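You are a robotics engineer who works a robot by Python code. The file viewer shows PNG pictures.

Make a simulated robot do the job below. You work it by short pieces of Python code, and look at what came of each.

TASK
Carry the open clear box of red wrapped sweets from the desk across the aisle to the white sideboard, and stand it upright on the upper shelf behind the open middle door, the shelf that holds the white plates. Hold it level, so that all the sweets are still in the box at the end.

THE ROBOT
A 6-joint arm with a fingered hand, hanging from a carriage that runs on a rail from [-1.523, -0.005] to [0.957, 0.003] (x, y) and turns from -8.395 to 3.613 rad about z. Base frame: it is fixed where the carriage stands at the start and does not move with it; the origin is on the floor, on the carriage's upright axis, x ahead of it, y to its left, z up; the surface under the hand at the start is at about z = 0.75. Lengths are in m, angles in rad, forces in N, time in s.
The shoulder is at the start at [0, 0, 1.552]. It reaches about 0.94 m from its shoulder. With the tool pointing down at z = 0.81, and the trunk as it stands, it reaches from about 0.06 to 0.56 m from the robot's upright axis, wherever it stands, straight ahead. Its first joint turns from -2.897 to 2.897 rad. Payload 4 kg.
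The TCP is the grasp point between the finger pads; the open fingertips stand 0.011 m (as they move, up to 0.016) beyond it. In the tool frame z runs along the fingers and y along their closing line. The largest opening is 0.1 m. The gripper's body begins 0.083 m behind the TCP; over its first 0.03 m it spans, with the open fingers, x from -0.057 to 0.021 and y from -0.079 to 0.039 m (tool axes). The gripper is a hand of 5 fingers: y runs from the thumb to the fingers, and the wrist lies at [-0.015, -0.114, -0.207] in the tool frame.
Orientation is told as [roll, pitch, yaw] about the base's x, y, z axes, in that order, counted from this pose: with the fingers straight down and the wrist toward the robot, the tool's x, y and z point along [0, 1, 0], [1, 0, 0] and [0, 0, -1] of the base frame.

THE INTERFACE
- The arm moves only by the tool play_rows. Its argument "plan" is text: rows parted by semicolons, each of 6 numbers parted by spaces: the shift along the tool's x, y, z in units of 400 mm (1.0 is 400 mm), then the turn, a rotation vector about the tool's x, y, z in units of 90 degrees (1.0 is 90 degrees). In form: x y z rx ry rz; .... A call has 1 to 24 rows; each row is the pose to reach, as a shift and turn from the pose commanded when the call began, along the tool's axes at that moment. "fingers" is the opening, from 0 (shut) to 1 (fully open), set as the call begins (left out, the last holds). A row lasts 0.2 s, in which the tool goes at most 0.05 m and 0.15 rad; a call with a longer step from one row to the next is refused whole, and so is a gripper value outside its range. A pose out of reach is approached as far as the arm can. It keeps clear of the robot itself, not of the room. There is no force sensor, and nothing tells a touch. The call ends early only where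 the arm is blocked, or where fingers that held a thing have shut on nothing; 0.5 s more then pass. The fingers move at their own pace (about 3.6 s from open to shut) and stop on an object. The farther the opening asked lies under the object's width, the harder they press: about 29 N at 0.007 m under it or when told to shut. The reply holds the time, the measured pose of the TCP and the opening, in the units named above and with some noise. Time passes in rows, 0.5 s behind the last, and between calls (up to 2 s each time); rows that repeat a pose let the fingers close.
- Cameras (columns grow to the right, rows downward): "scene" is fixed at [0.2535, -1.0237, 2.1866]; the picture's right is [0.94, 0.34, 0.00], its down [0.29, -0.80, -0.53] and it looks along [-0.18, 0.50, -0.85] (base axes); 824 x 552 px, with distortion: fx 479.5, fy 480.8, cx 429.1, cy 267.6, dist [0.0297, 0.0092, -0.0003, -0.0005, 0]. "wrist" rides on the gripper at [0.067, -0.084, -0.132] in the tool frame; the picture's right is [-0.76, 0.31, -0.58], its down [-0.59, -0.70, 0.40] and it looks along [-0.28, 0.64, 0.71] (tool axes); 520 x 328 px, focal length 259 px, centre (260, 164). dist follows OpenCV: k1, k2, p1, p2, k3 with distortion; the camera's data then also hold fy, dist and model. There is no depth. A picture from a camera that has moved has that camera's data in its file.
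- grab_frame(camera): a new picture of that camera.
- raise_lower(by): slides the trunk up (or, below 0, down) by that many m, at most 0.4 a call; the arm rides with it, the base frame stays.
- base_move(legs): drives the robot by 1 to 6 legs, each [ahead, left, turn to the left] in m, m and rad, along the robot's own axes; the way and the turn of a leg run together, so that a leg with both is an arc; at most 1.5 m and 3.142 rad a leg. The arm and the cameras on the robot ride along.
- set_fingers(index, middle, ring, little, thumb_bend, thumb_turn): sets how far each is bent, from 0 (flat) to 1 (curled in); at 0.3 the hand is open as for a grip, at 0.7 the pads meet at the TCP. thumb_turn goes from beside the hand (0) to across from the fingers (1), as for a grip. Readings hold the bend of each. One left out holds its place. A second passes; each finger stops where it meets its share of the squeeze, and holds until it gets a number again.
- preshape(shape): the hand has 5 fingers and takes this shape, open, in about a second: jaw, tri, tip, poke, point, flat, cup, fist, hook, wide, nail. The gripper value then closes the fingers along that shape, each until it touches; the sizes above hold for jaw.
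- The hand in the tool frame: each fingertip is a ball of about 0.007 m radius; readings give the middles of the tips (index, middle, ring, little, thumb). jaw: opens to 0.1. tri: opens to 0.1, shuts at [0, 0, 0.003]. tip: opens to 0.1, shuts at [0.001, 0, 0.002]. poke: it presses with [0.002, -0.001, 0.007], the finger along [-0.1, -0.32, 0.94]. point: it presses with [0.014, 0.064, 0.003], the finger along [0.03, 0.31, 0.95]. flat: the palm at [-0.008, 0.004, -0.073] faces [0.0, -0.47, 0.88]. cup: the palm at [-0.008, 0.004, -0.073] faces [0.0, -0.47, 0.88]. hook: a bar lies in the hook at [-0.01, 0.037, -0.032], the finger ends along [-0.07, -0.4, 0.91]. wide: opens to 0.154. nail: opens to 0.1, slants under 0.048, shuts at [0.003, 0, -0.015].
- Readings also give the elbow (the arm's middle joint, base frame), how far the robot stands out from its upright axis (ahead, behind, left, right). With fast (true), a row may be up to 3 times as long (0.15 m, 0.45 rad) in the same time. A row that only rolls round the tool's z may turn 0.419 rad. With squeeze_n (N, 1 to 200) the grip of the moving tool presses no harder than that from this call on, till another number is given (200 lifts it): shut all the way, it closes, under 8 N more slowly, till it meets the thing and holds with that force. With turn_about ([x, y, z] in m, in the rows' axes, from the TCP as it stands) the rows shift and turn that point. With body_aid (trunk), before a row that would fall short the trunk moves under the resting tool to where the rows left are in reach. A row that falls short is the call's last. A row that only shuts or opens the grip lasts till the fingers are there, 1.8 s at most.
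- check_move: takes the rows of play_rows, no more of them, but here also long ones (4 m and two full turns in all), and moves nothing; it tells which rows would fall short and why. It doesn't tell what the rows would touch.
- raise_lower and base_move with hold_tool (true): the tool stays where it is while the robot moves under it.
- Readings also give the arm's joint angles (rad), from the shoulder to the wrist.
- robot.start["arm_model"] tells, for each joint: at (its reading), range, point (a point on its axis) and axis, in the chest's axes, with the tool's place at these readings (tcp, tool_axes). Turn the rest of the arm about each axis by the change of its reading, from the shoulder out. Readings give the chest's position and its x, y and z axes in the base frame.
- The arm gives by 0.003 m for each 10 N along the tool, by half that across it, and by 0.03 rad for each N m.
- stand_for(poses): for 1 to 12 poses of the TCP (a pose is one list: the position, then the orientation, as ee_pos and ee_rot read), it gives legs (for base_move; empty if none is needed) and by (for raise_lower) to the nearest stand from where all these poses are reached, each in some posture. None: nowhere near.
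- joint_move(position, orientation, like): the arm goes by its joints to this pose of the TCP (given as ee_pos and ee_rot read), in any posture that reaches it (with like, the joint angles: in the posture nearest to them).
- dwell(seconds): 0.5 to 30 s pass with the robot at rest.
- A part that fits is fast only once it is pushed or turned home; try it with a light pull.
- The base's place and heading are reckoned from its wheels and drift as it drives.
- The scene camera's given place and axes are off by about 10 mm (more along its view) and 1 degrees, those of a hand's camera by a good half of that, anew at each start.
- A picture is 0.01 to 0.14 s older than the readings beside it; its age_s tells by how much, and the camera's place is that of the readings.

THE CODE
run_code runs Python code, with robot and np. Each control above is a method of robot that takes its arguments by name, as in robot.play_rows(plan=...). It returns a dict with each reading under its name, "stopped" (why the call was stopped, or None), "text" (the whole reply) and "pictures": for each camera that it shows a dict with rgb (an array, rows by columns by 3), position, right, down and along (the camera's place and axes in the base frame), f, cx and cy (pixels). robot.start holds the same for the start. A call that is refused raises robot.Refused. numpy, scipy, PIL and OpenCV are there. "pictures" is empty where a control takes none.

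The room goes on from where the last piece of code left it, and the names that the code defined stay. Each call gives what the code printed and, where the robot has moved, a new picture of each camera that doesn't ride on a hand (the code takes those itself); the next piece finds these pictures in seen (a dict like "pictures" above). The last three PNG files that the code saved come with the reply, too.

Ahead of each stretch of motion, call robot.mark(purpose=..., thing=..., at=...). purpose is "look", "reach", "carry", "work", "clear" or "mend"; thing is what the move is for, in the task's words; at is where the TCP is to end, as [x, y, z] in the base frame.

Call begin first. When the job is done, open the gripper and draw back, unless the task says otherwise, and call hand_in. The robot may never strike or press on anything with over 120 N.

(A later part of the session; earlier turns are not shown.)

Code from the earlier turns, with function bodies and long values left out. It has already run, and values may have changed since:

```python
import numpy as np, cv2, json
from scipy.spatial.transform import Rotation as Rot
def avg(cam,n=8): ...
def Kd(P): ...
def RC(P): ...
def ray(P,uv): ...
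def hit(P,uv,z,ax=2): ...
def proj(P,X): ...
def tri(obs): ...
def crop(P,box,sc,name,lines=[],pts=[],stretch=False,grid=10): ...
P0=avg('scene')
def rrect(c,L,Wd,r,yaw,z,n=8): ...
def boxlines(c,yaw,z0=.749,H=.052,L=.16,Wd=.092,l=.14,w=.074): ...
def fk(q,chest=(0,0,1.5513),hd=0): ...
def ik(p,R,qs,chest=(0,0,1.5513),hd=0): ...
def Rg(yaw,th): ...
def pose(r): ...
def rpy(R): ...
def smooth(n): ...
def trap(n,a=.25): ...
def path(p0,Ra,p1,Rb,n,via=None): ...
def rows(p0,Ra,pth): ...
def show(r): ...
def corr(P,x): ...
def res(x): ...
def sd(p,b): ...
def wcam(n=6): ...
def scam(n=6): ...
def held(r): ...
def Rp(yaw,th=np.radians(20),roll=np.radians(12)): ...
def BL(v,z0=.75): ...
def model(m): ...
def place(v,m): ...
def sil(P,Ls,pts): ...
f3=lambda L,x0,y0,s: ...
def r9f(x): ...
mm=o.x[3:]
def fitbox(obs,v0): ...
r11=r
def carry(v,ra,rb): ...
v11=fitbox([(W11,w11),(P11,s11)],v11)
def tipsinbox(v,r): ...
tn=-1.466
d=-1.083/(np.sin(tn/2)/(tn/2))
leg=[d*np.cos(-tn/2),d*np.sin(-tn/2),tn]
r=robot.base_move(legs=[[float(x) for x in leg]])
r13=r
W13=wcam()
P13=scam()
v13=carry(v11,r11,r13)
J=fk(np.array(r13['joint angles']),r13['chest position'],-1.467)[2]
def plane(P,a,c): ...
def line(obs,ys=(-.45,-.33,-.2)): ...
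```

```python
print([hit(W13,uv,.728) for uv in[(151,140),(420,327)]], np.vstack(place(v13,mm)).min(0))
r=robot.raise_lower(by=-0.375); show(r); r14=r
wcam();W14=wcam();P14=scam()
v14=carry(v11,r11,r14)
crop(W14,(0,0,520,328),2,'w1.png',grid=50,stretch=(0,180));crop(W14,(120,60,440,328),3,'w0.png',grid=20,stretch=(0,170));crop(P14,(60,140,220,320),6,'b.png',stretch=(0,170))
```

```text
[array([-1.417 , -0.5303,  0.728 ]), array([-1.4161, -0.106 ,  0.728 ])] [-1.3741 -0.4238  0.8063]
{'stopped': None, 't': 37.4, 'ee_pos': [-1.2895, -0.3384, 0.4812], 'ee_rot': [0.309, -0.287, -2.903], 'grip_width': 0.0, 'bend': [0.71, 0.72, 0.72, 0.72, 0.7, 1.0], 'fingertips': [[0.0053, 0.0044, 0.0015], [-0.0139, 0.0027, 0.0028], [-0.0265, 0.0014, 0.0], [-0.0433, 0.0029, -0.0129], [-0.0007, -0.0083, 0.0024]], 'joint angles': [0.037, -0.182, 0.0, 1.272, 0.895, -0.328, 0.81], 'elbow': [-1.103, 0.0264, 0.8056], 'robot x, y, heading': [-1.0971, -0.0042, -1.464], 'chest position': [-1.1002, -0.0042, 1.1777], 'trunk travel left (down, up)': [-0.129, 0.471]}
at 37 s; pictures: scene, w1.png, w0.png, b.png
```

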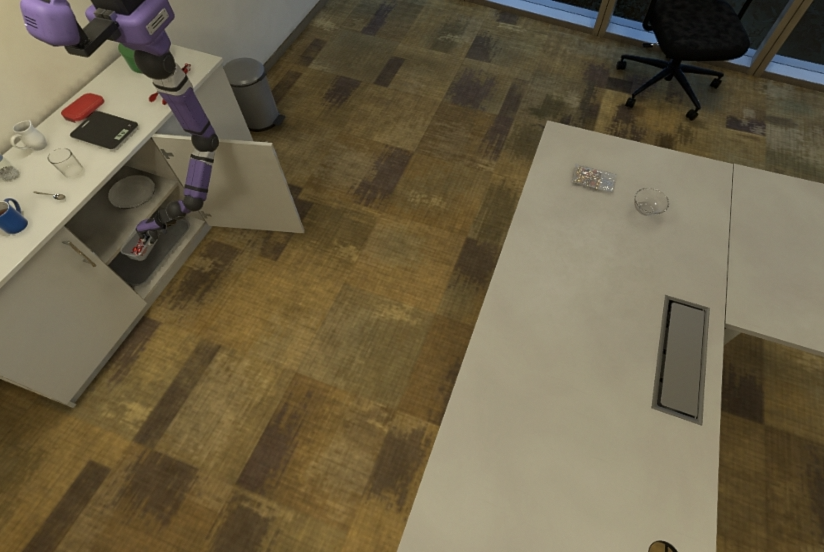

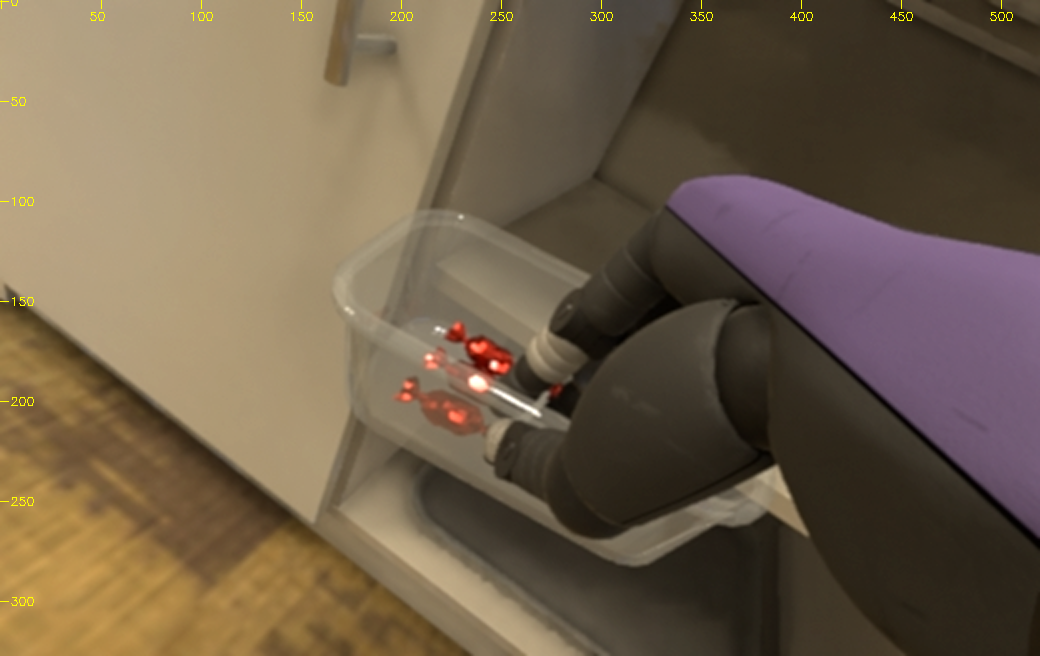

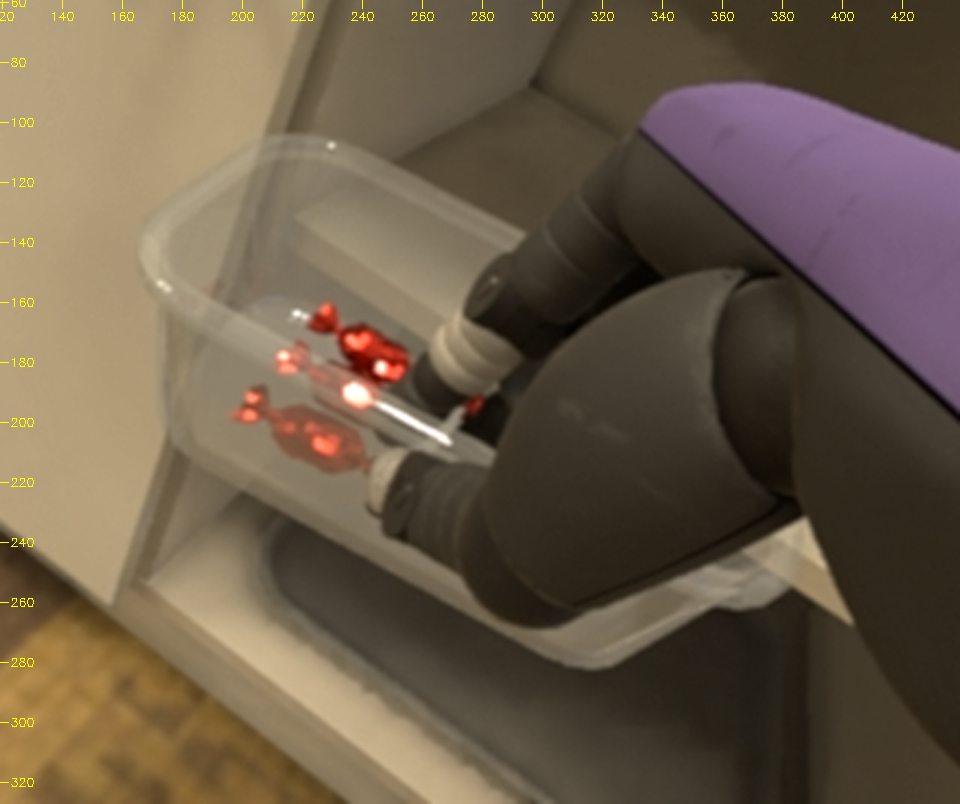

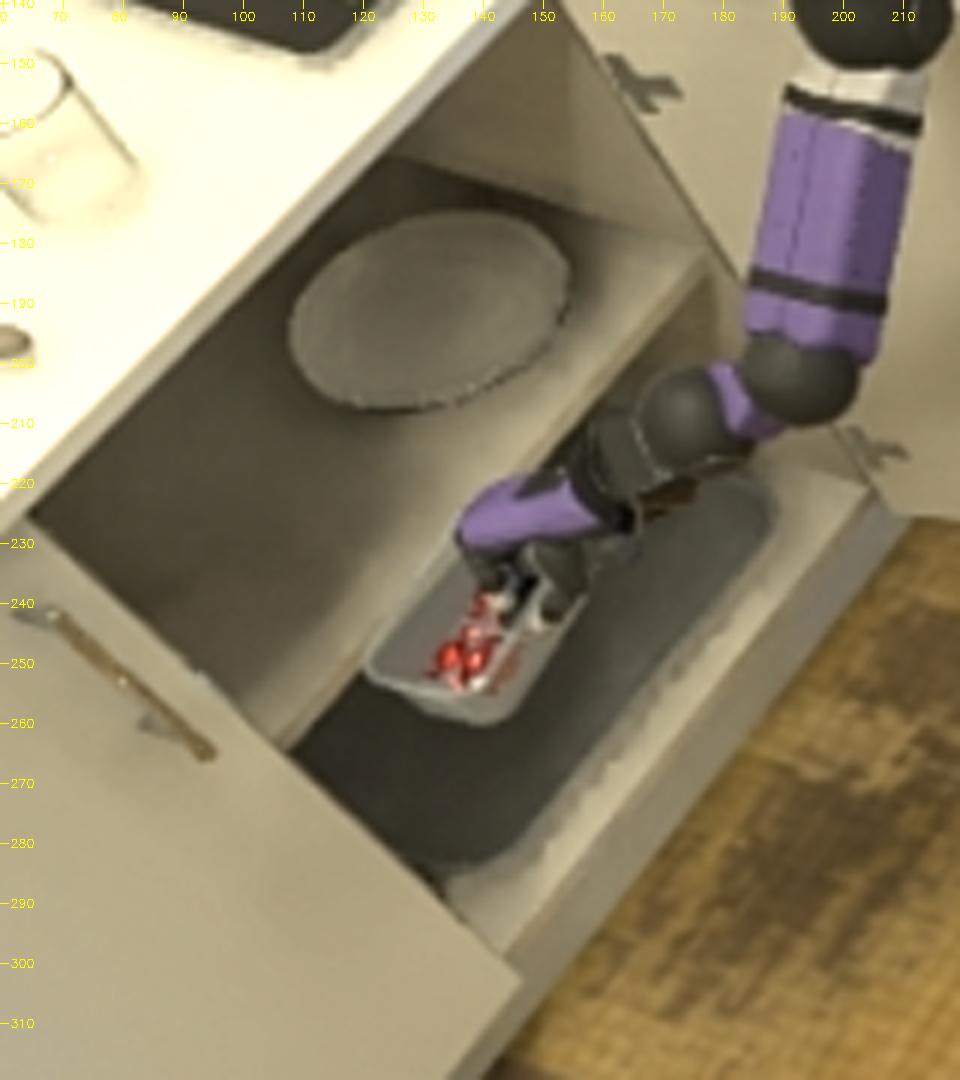

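```python
g=lambda x,y:f3([(x,y)],120,60,3)[0]
print('shelf corner',tri([(W13,(166,264.5)),(W14,g(297,216))]))
print('bottom corner',tri([(W13,(143.5,325)),(W14,g(147,582))]))
print('hbot',tri([(W13,(127.3,246)),(W14,(167,40.5))]),tri([(W13,(127.3,246)),(W14,(167,40.5)),(P13,(94,265))]))
print('post2',tri([(W13,(145,226.5)),(W14,(195,22.5))]))
print('shelf top',line([(W13,(166,264.5),(246,327)),(W14,g(297,216),g(826,571))]))
print('shelf low',line([(W13,(180,282),(238.5,327)),(W14,g(300,244),g(850,624))]))
print('shelf top S',line([(P13,(105,263),(176.5,181)),(W14,g(297,216),g(826,571))]))
print('back corner',hit(W14,g(531,84),.408))
for z in(.43,.45):
    print('plate W',[hit(W13,uv,z)[:2] for uv in[(287,298),(293,278),(293,322),(348,291),(361,320)]])
    print('plate S',[hit(P13,uv,z)[:2] for uv in[(107.5,195),(113,204.5),(123,208),(140,203),(154.5,186),(139,174.5)]])
w14=f3([(300,133),(250,141),(200,170),(155,207),(138,250),(160,380),(170,450),(260,508),(350,560),(440,610),(530,656),(590,669),(660,632),(745,608),(785,590),(380,158),(440,190),(505,226)],120,60,3)
s14=f3([(363,665),(385,622),(440,558),(400,705),(480,727),(520,705),(560,650),(590,600)],60,140,6)
v14=fitbox([(W14,w14),(P14,s14)],v14); print(tipsinbox(v14,r14))
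crop(W14,(200,110,290,190),10,'a.png',stretch=(30,140));crop(W14,(350,215,420,285),10,'b.png',stretch=(20,190))
```

```text
shelf corner (array([-1.4627, -0.4608,  0.3977]), [array([1.1, 0.3]), array([-1.6, -0.7])])
bottom corner (array([-1.446 , -0.4587,  0.0921]), [array([-0.3, -0.1]), array([0.4, 0.1])])
hbot (array([-1.3893, -0.5143,  0.5044]), [array([-0., -0.]), array([ 0., -0.])]) (array([-1.3895, -0.5149,  0.5034]), [array([-0.2, -0. ]), array([-0.5,  0.6]), array([-0.2, -0.2])])
post2 (array([-1.4287, -0.515 ,  0.5235]), [array([ 0.1, -0. ]), array([-0.1, -0.1])])
shelf top [array([-1.4608,  0.3994]), array([-1.4608,  0.3982]), array([-1.4608,  0.3969])]
shelf low [array([-1.4526,  0.3925]), array([-1.4556,  0.3879]), array([-1.4588,  0.3829])]
shelf top S [array([-1.4418,  0.4119]), array([-1.446,  0.408]), array([-1.4506,  0.4037])]
back corner [-1.8185 -0.4527  0.408 ]
plate W [array([-1.5555, -0.1918]), array([-1.6132, -0.1959]), array([-1.5151, -0.1608]), array([-1.6852, -0.0481]), array([-1.6305, -0.0034])]
plate S [array([-1.666 , -0.1608]), array([-1.6056, -0.198 ]), array([-1.5507, -0.1988]), array([-1.499 , -0.1474]), array([-1.5024, -0.0382]), array([-1.6149, -0.0042])]
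plate W [array([-1.5409, -0.1969]), array([-1.5965, -0.2008]), array([-1.502, -0.167]), array([-1.6658, -0.0585]), array([-1.6131, -0.0154])]
plate S [array([-1.6442, -0.1707]), array([-1.5844, -0.2074]), array([-1.5302, -0.2082]), array([-1.4791, -0.1574]), array([-1.4824, -0.0495]), array([-1.5937, -0.0158])]
[-1.3269 -0.3395  0.4351] [ -4.5865   1.4747 -82.4005] rms 1.0943421606366903
[[ 0.0085  0.0297  0.0503]
 [-0.009   0.0281  0.0425]
 [-0.0219  0.0278  0.0406]
 [-0.0419  0.0257  0.0473]
 [ 0.0021  0.041   0.0449]]
at 37 s; pictures: a.png, b.png
```

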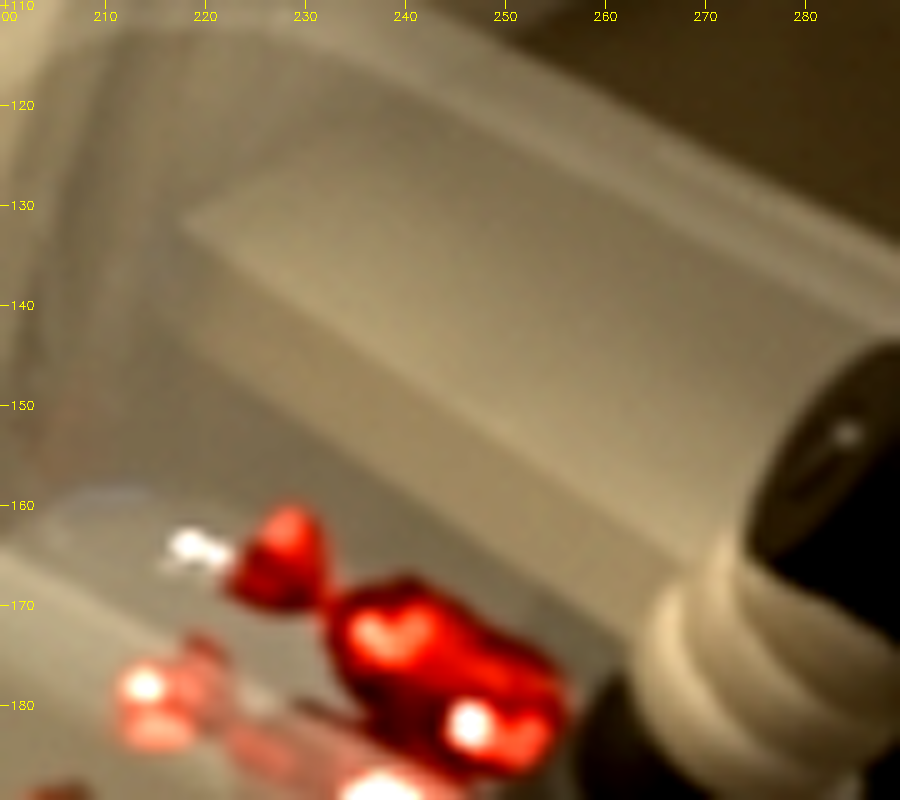

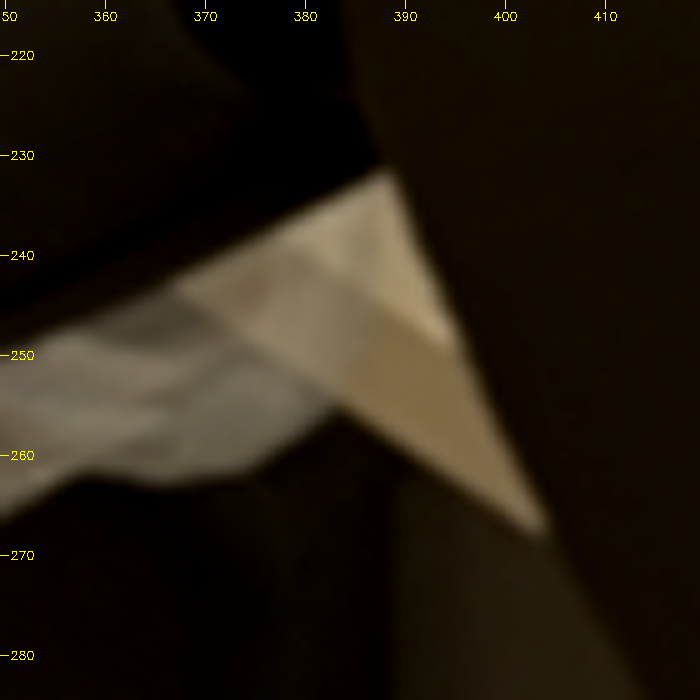

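```python
p,R=pose(r14)
D=Rot.from_euler('z',-np.pi/2).as_matrix()@Rot.from_euler('xyz',v14[3:]).as_matrix().T
Rin=D@R; pin=np.array([-1.565,-.333,.419])+D@(p-v14[:3]); print(pin)
for X in(pin,pin-[0,0,.022]):
    q,e=ik(X,Rin,r14['joint angles'],r14['chest position'],-1.467); print(q,e,fk(q,r14['chest position'],-1.467)[2][3:].round(3).tolist())
pth=path(p,R,pin,Rin,14,via=[-1.47,pin[1],p[2]])
ck=robot.check_move(plan=rows(p,R,pth+[(pin-[0,0,.025],Rin)]))['text'];print(ck)
assert 'every row is in reach' in ck
robot.mark(purpose='carry',thing='open clear box of red wrapped sweets',at=(pin-[0,0,.018]).tolist())
r=robot.play_rows(plan=rows(p,R,pth)); show(r); r15=r; cmd=pth[-1]
wcam();W15=wcam();P15=scam()
v15=carry(v14,r14,r15)
crop(W15,(0,0,520,328),2,'w1.png',grid=50,stretch=(0,160),lines=place(v15,mm));crop(W15,(120,60,440,328),3,'w0.png',grid=20,stretch=(0,140));crop(P15,(40,140,200,320),6,'b.png',stretch=(0,170))
```

```text
[-1.5316 -0.3356  0.4681]
[ 0.9474  0.1795  0.      0.8903  0.2275 -0.1704  0.5661] 6.375506917777841e-08 [[-1.177, -0.073, 0.819], [-1.327, -0.206, 0.666], [-1.389, -0.238, 0.63], [-1.439, -0.261, 0.587]]
[ 0.9481  0.246   0.      0.7082  0.224  -0.0577  0.5917] 2.124051841708079e-09 [[-1.195, -0.088, 0.827], [-1.331, -0.209, 0.652], [-1.389, -0.238, 0.608], [-1.439, -0.261, 0.565]]
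every row is in reach
fingertips at the last pose, as now bent (base frame): [[-1.534, -0.342, 0.444], [-1.535, -0.325, 0.436], [-1.536, -0.311, 0.434], [-1.538, -0.292, 0.441], [-1.522, -0.335, 0.439]]
{'stopped': None, 't': 40.7, 'ee_pos': [-1.5301, -0.3352, 0.4682], 'ee_rot': [0.339, -0.213, -3.039], 'grip_width': 0.0, 'bend': [0.71, 0.72, 0.72, 0.72, 0.7, 1.0], 'fingertips': [[0.0053, 0.0044, 0.0015], [-0.0139, 0.0027, 0.0028], [-0.0283, 0.0013, 0.0001], [-0.0433, 0.0029, -0.0129], [-0.0007, -0.0083, 0.0024]], 'joint angles': [0.942, 0.176, 0.0, 0.895, 0.232, -0.173, 0.562], 'elbow': [-1.1748, -0.0715, 0.8186], 'robot x, y, heading': [-1.0971, -0.0042, -1.464], 'chest position': [-1.1002, -0.0042, 1.1776], 'trunk travel left (down, up)': [-0.129, 0.471]}
at 41 s; pictures: scene, w1.png, w0.png, b.png
```

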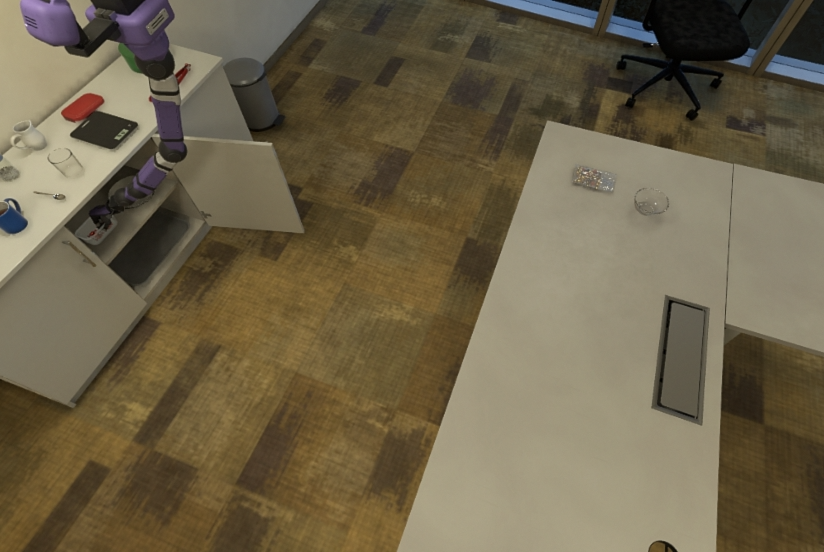

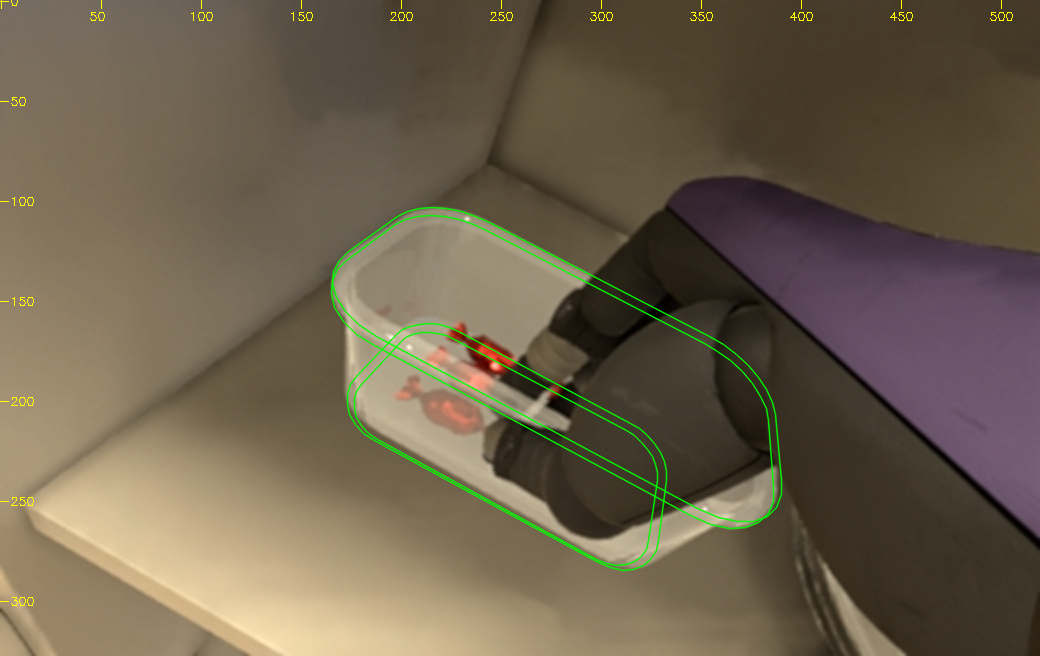

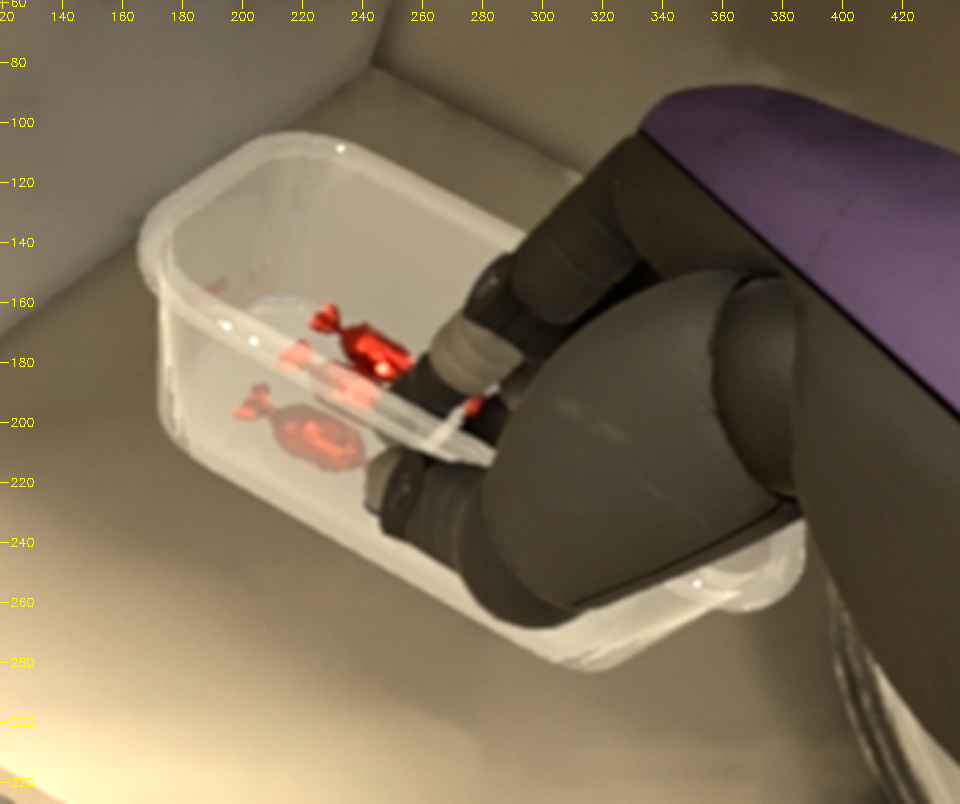

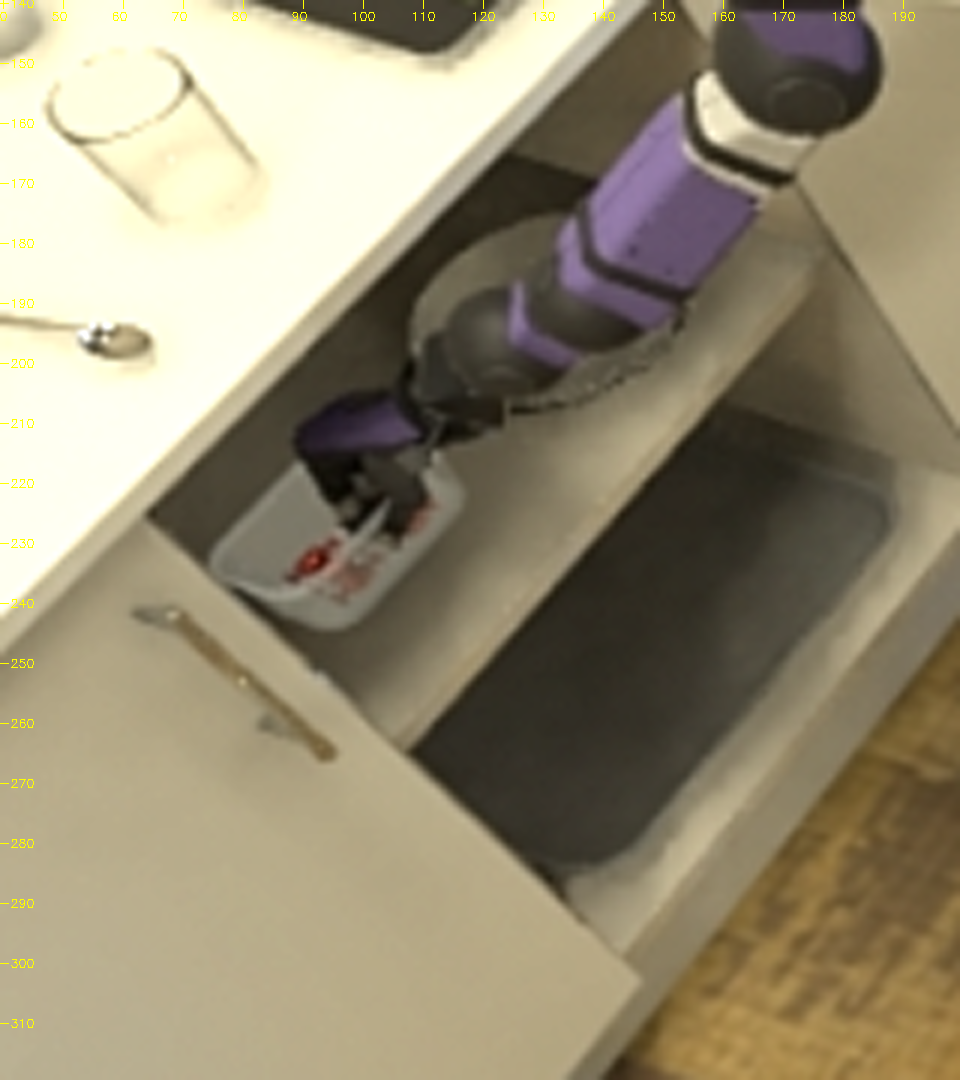

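```python
print('corner',tri([(W14,(217.8,131.5)),(W15,(13.5,252.5))]))
print('back',tri([(W14,g(531,84)),(W15,g(374,63))]))
print('edge',line([(W14,(218,132),(394.5,249.5)),(W15,(14,253.5),(143,327))]))
print('edge low',line([(W14,(230,151),(403,268.5)),(W15,(30,270),(127,327))]))
print(v15)
crop(W15,(0,220,160,328),6,'a.png',stretch=(60,190))
```

```text
corner (array([-1.4602, -0.458 ,  0.3992]), [array([0. , 0.1]), array([-0.1, -0.2])])
back (array([-1.845 , -0.4579,  0.4006]), [array([-0.1, -0.1]), array([0.1, 0.1])])
edge [array([-1.46  ,  0.3988]), array([-1.4614,  0.3972]), array([-1.463 ,  0.3955])]
edge low [array([-1.4607,  0.3823]), array([-1.4609,  0.381 ]), array([-1.4611,  0.3795])]
[-1.5637 -0.3325  0.4193 -0.0035  0.0043 -1.5656]
at 41 s; pictures: a.png
```

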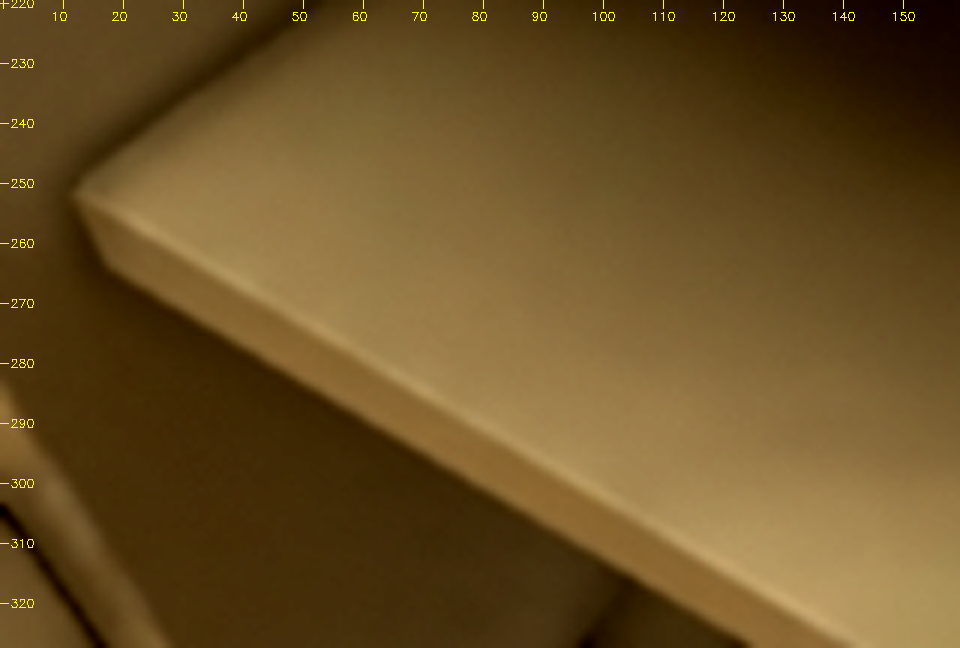

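```python
pth=path(*cmd,cmd[0]-[0,0,.0225],cmd[1],6)
robot.mark(purpose='carry',thing='open clear box of red wrapped sweets',at=pth[-1][0].tolist())
r=robot.play_rows(plan=rows(*cmd,pth)); show(r); r16=r; cmd=pth[-1]
wcam();W16=wcam();P16=scam()
crop(W16,(120,60,440,328),3,'w0.png',grid=20,stretch=(0,140))
A=cv2.cvtColor(W15['rgb'],cv2.COLOR_RGB2GRAY);B=cv2.cvtColor(W16['rgb'],cv2.COLOR_RGB2GRAY)
Q=dict(W16);Q['rgb']=np.dstack([A,B,B]);crop(Q,(120,60,440,328),3,'d.png',grid=20,stretch=(0,140))
```

```text
{'stopped': None, 't': 42.1, 'ee_pos': [-1.5295, -0.3359, 0.446], 'ee_rot': [0.339, -0.212, -3.042], 'grip_width': 0.0, 'bend': [0.71, 0.72, 0.72, 0.72, 0.7, 1.0], 'fingertips': [[0.0053, 0.0044, 0.0015], [-0.012, 0.0035, 0.0028], [-0.0283, 0.0013, 0.0001], [-0.0433, 0.0029, -0.0129], [-0.0007, -0.0083, 0.0024]], 'joint angles': [0.941, 0.241, 0.0, 0.719, 0.23, -0.063, 0.59], 'elbow': [-1.1939, -0.088, 0.8256], 'robot x, y, heading': [-1.0971, -0.0042, -1.464], 'chest position': [-1.1003, -0.0042, 1.1777], 'trunk travel left (down, up)': [-0.129, 0.471]}
at 42 s; pictures: scene, w0.png, d.png
```

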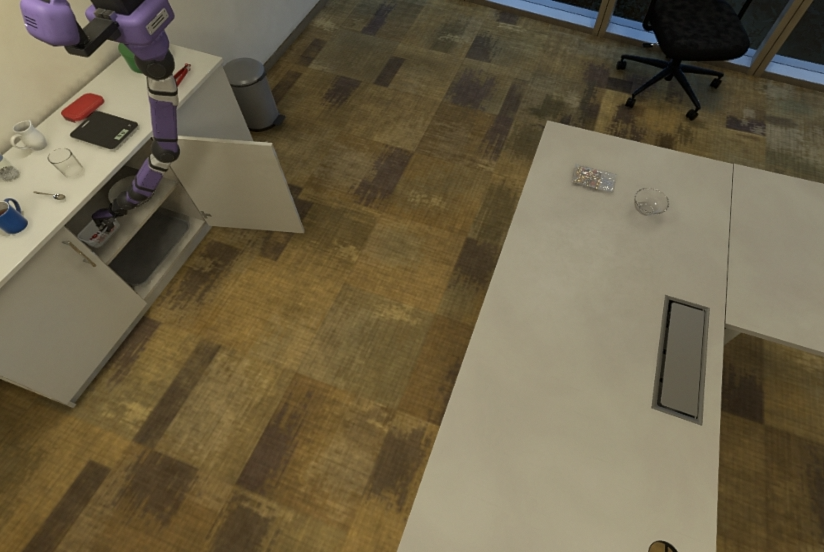

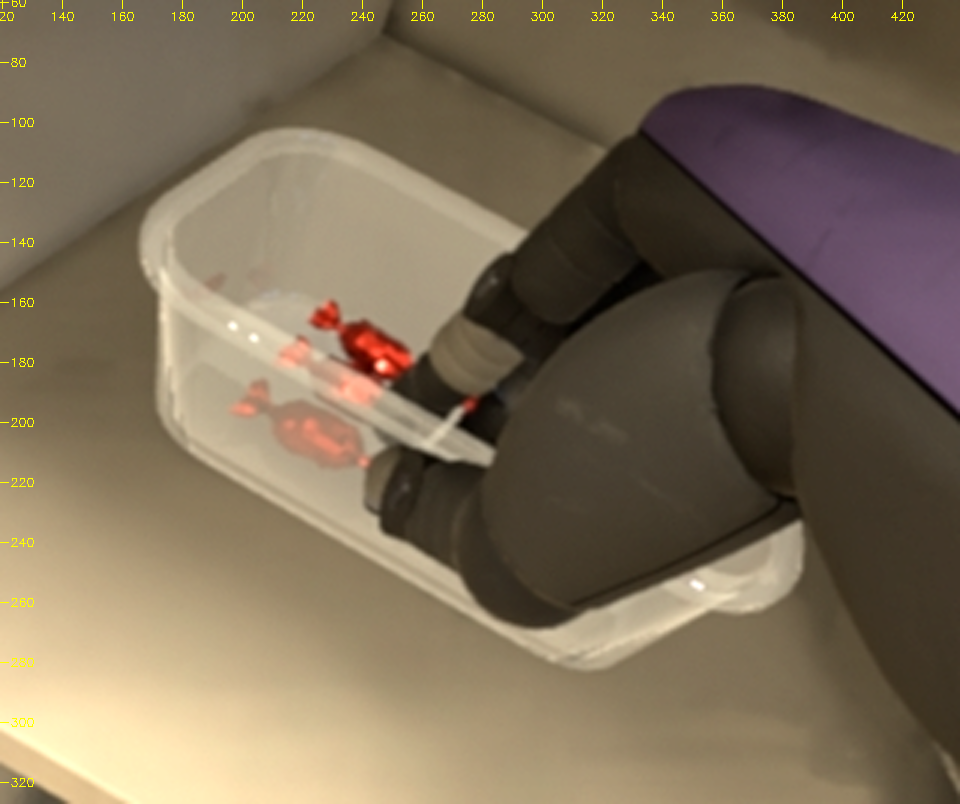

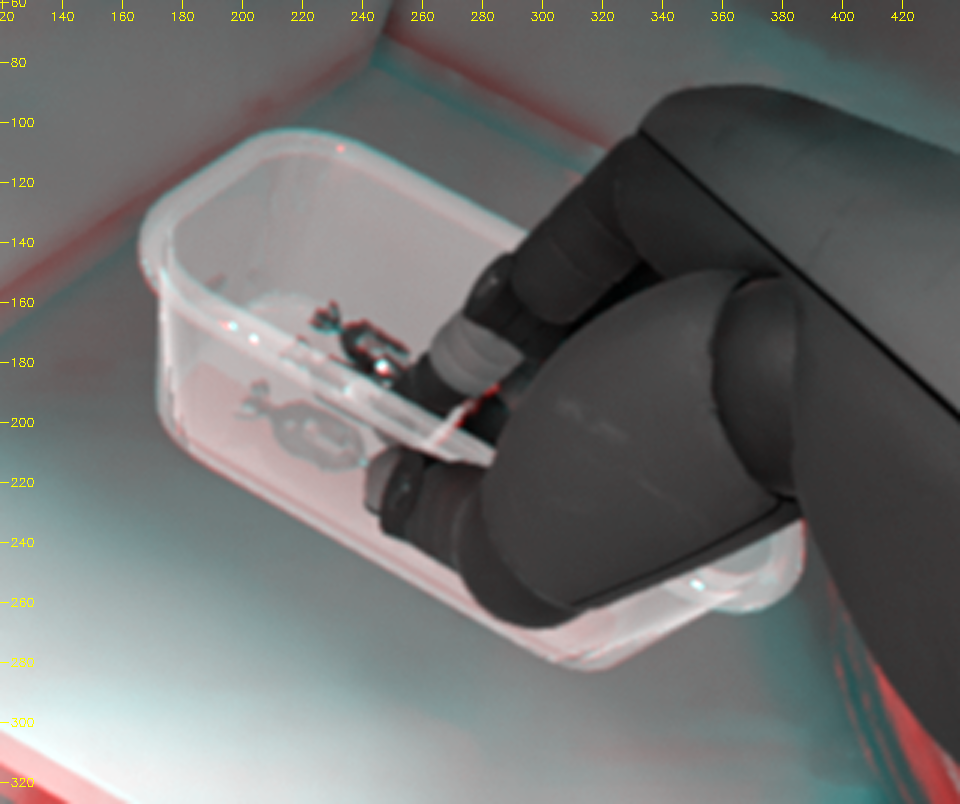

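```python
und=[hit(W13,uv,-1.417,0) for uv in[(135,140),(400,327)]];print(und)
assert min(u[2] for u in und)>.695
p,R=cmd
robot.mark(purpose='clear',thing='open clear box of red wrapped sweets',at=(p+[.24,0,.046]).tolist())
r=robot.play_rows(plan='; '.join(['0 0 0 0 0 0']*5),fingers=0.25); show(r)
assert r['grip_width']>.025 and r['stopped'] is None
ds=[(0,.004),(.001,.013),(.003,.025),(.006,.036),(.014,.043),(.03,.046),(.055,.046),(.085,.046),(.12,.046),(.155,.046),(.188,.046),(.215,.046),(.233,.046),(.24,.046)]
pth=[(p+[a,0,c],R) for a,c in ds]
r=robot.play_rows(plan=rows(p,R,pth)); show(r); r17=r; cmd=pth[-1]
wcam();W17=wcam();P17=scam()
vf=np.array([-1.5635,-.333,.399,0,0,-np.pi/2])
crop(W17,(0,0,520,328),2,'w1.png',grid=50,stretch=(0,160),lines=place(vf,mm));crop(P17,(60,160,170,280),8,'b.png',stretch=(0,140))
```

```text
[array([-1.417 , -0.5577,  0.7094]), array([-1.417 , -0.1171,  0.7075])]
{'stopped': None, 't': 44.5, 'ee_pos': [-1.5312, -0.336, 0.4446], 'ee_rot': [0.339, -0.213, -3.038], 'grip_width': 0.0395, 'bend': [0.55, 0.54, 0.55, 0.54, 0.54, 1.0], 'fingertips': [[0.006, 0.0262, 0.0038], [-0.0108, 0.025, 0.0031], [-0.0281, 0.0271, 0.0], [-0.0431, 0.029, -0.0117], [-0.0012, -0.0283, 0.0032]], 'joint angles': [0.941, 0.246, 0.0, 0.705, 0.23, -0.056, 0.59], 'elbow': [-1.1979, -0.0917, 0.8266], 'robot x, y, heading': [-1.0971, -0.0042, -1.464], 'chest position': [-1.1003, -0.0042, 1.1776], 'trunk travel left (down, up)': [-0.129, 0.471]}
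{'stopped': None, 't': 47.7, 'ee_pos': [-1.2903, -0.335, 0.4935], 'ee_rot': [0.347, -0.212, -3.042], 'grip_width': 0.0395, 'bend': [0.55, 0.54, 0.55, 0.54, 0.54, 1.0], 'fingertips': [[0.006, 0.0262, 0.0038], [-0.0108, 0.025, 0.0031], [-0.0281, 0.0271, 0.0], [-0.0431, 0.029, -0.0117], [-0.0012, -0.0283, 0.0032]], 'joint angles': [0.031, -0.175, 0.0, 1.337, 0.969, -0.459, 0.857], 'elbow': [-1.1032, 0.0255, 0.8037], 'robot x, y, heading': [-1.0971, -0.0042, -1.464], 'chest position': [-1.1002, -0.0042, 1.1776], 'trunk travel left (down, up)': [-0.129, 0.471]}
at 48 s; pictures: scene, w1.png, b.png
```

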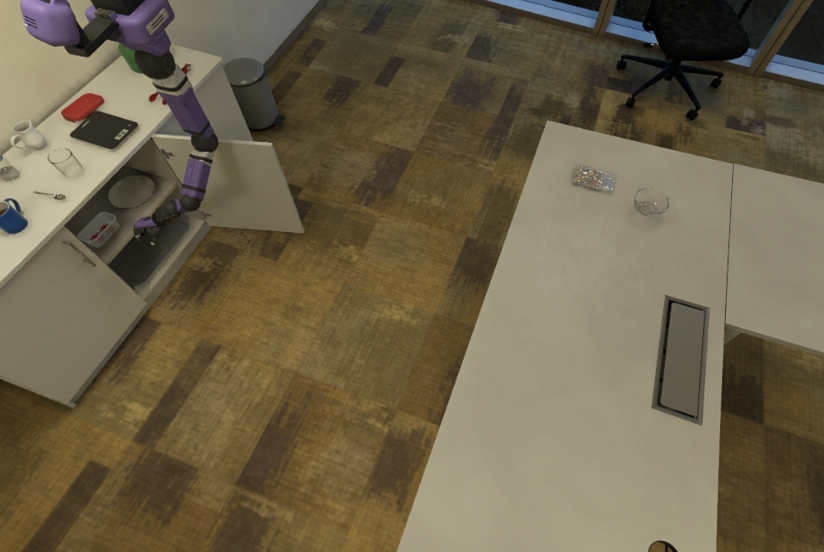

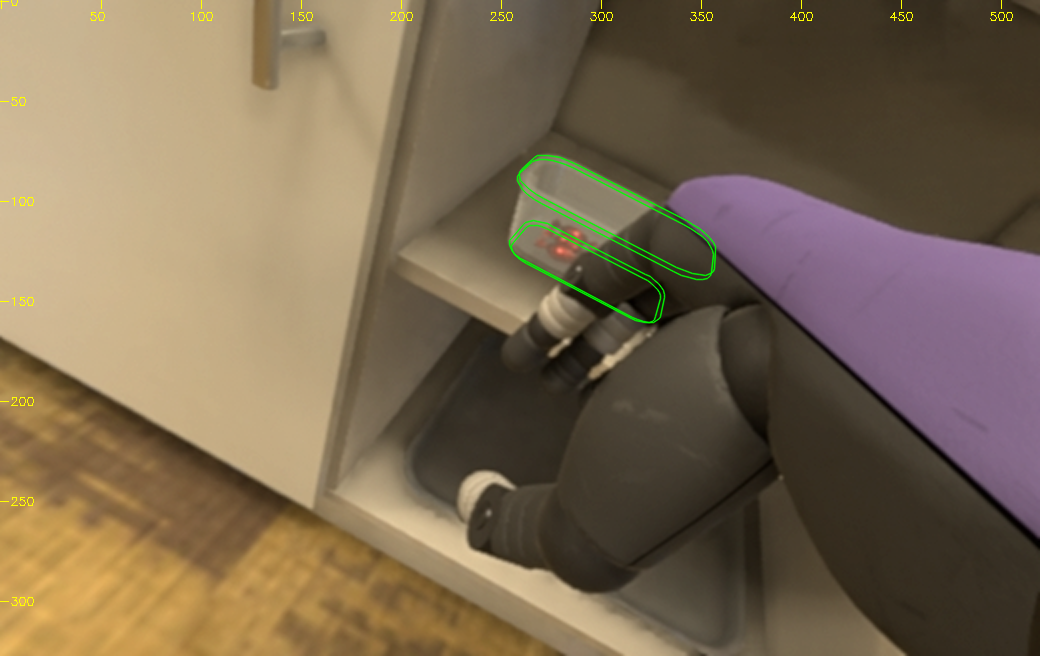

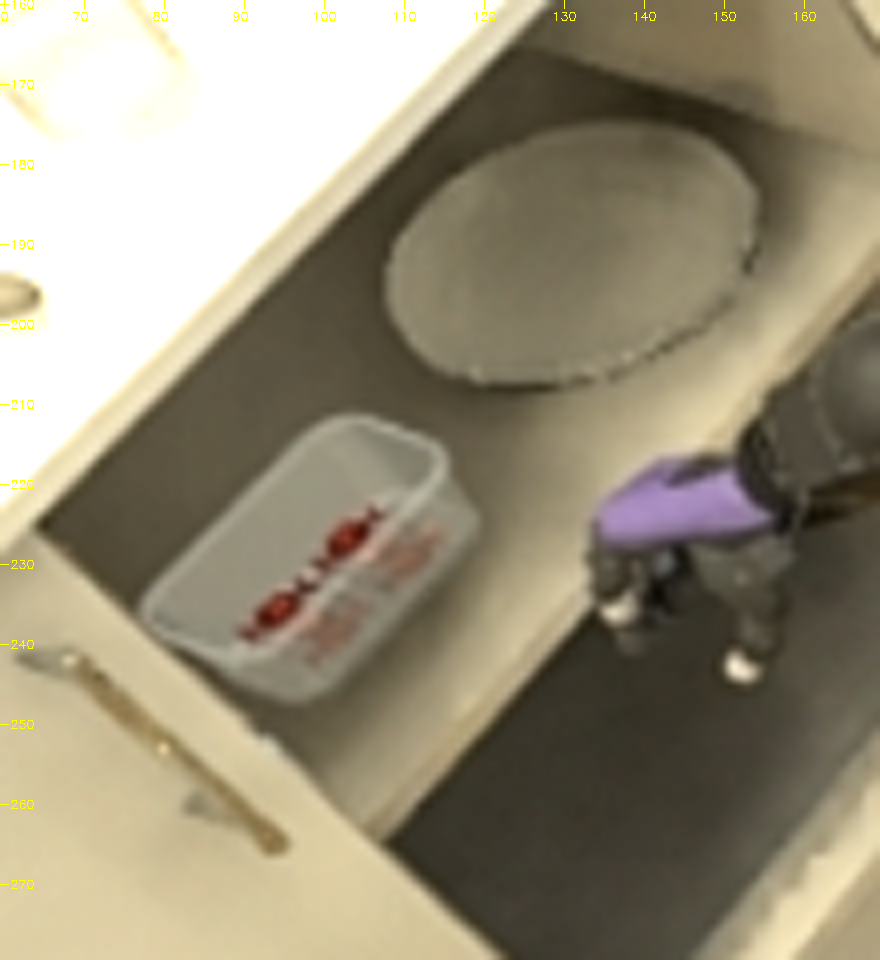

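```python
Pf=scam(16); Q=dict(Pf); Q['rgb']=np.clip(np.abs(Pf['rgb'].astype(int)-P0['rgb'].astype(int))*5,0,255).astype(np.uint8)
crop(Q,(0,0,824,552),1,'d.png',grid=0)
red=np.clip((Pf['rgb'][...,0].astype(int)-Pf['rgb'][...,1])*8,0,255).astype(np.uint8); Q['rgb']=np.dstack([red]*3)
crop(Q,(75,205,125,255),16,'r.png');crop(Pf,(75,205,125,255),16,'b.png',stretch=(20,110))
```

```text
at 48 s; pictures: d.png, r.png, b.png
```

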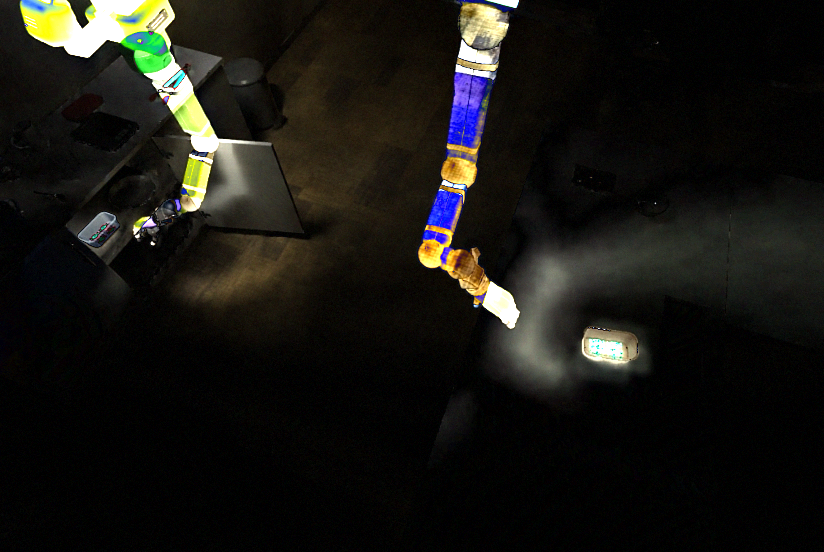

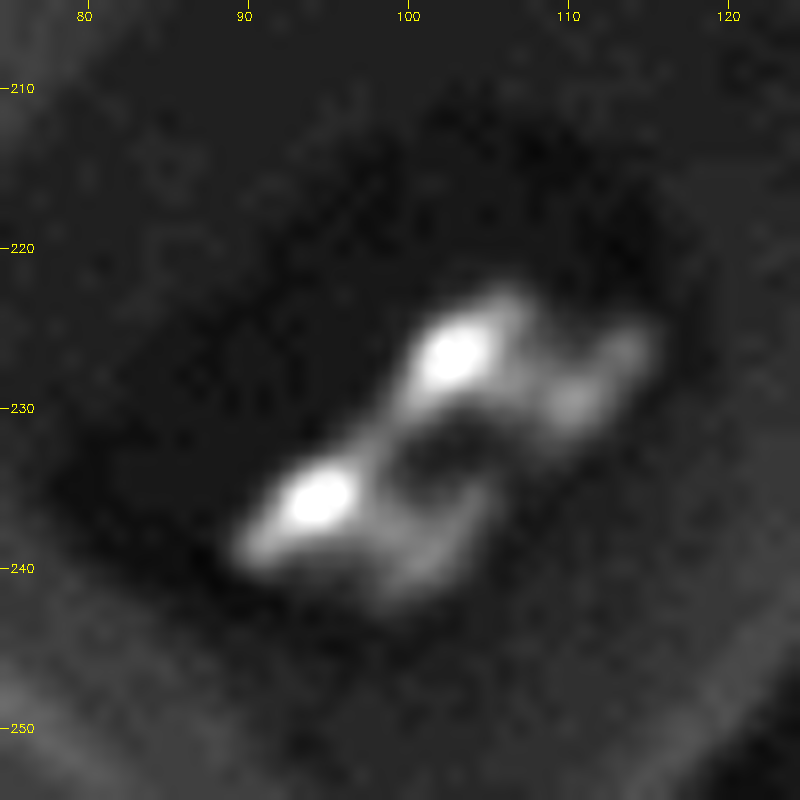

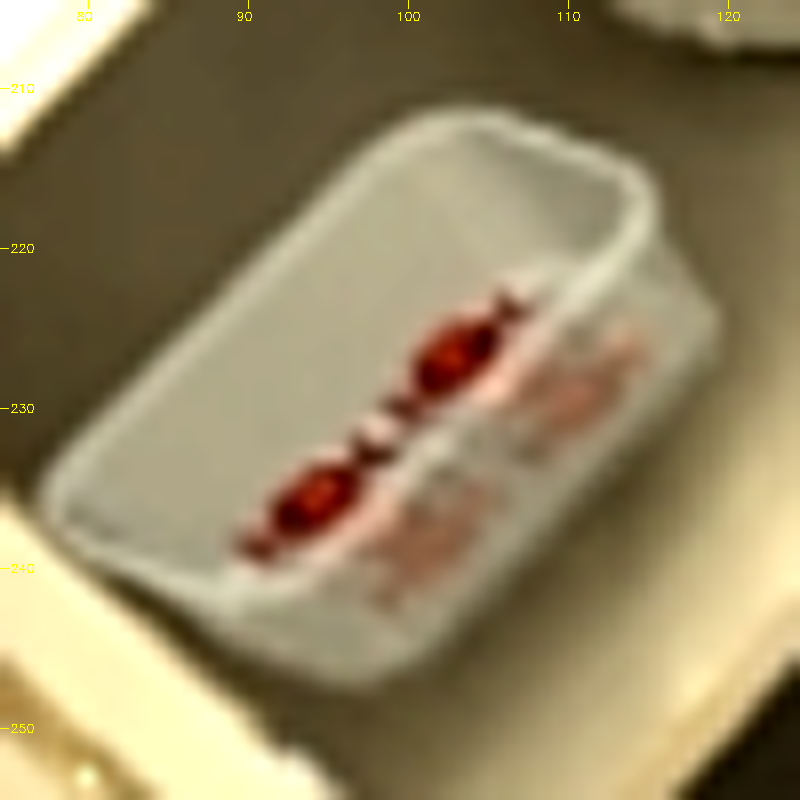

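Request:
hand_in()

```text
Handed in.
```

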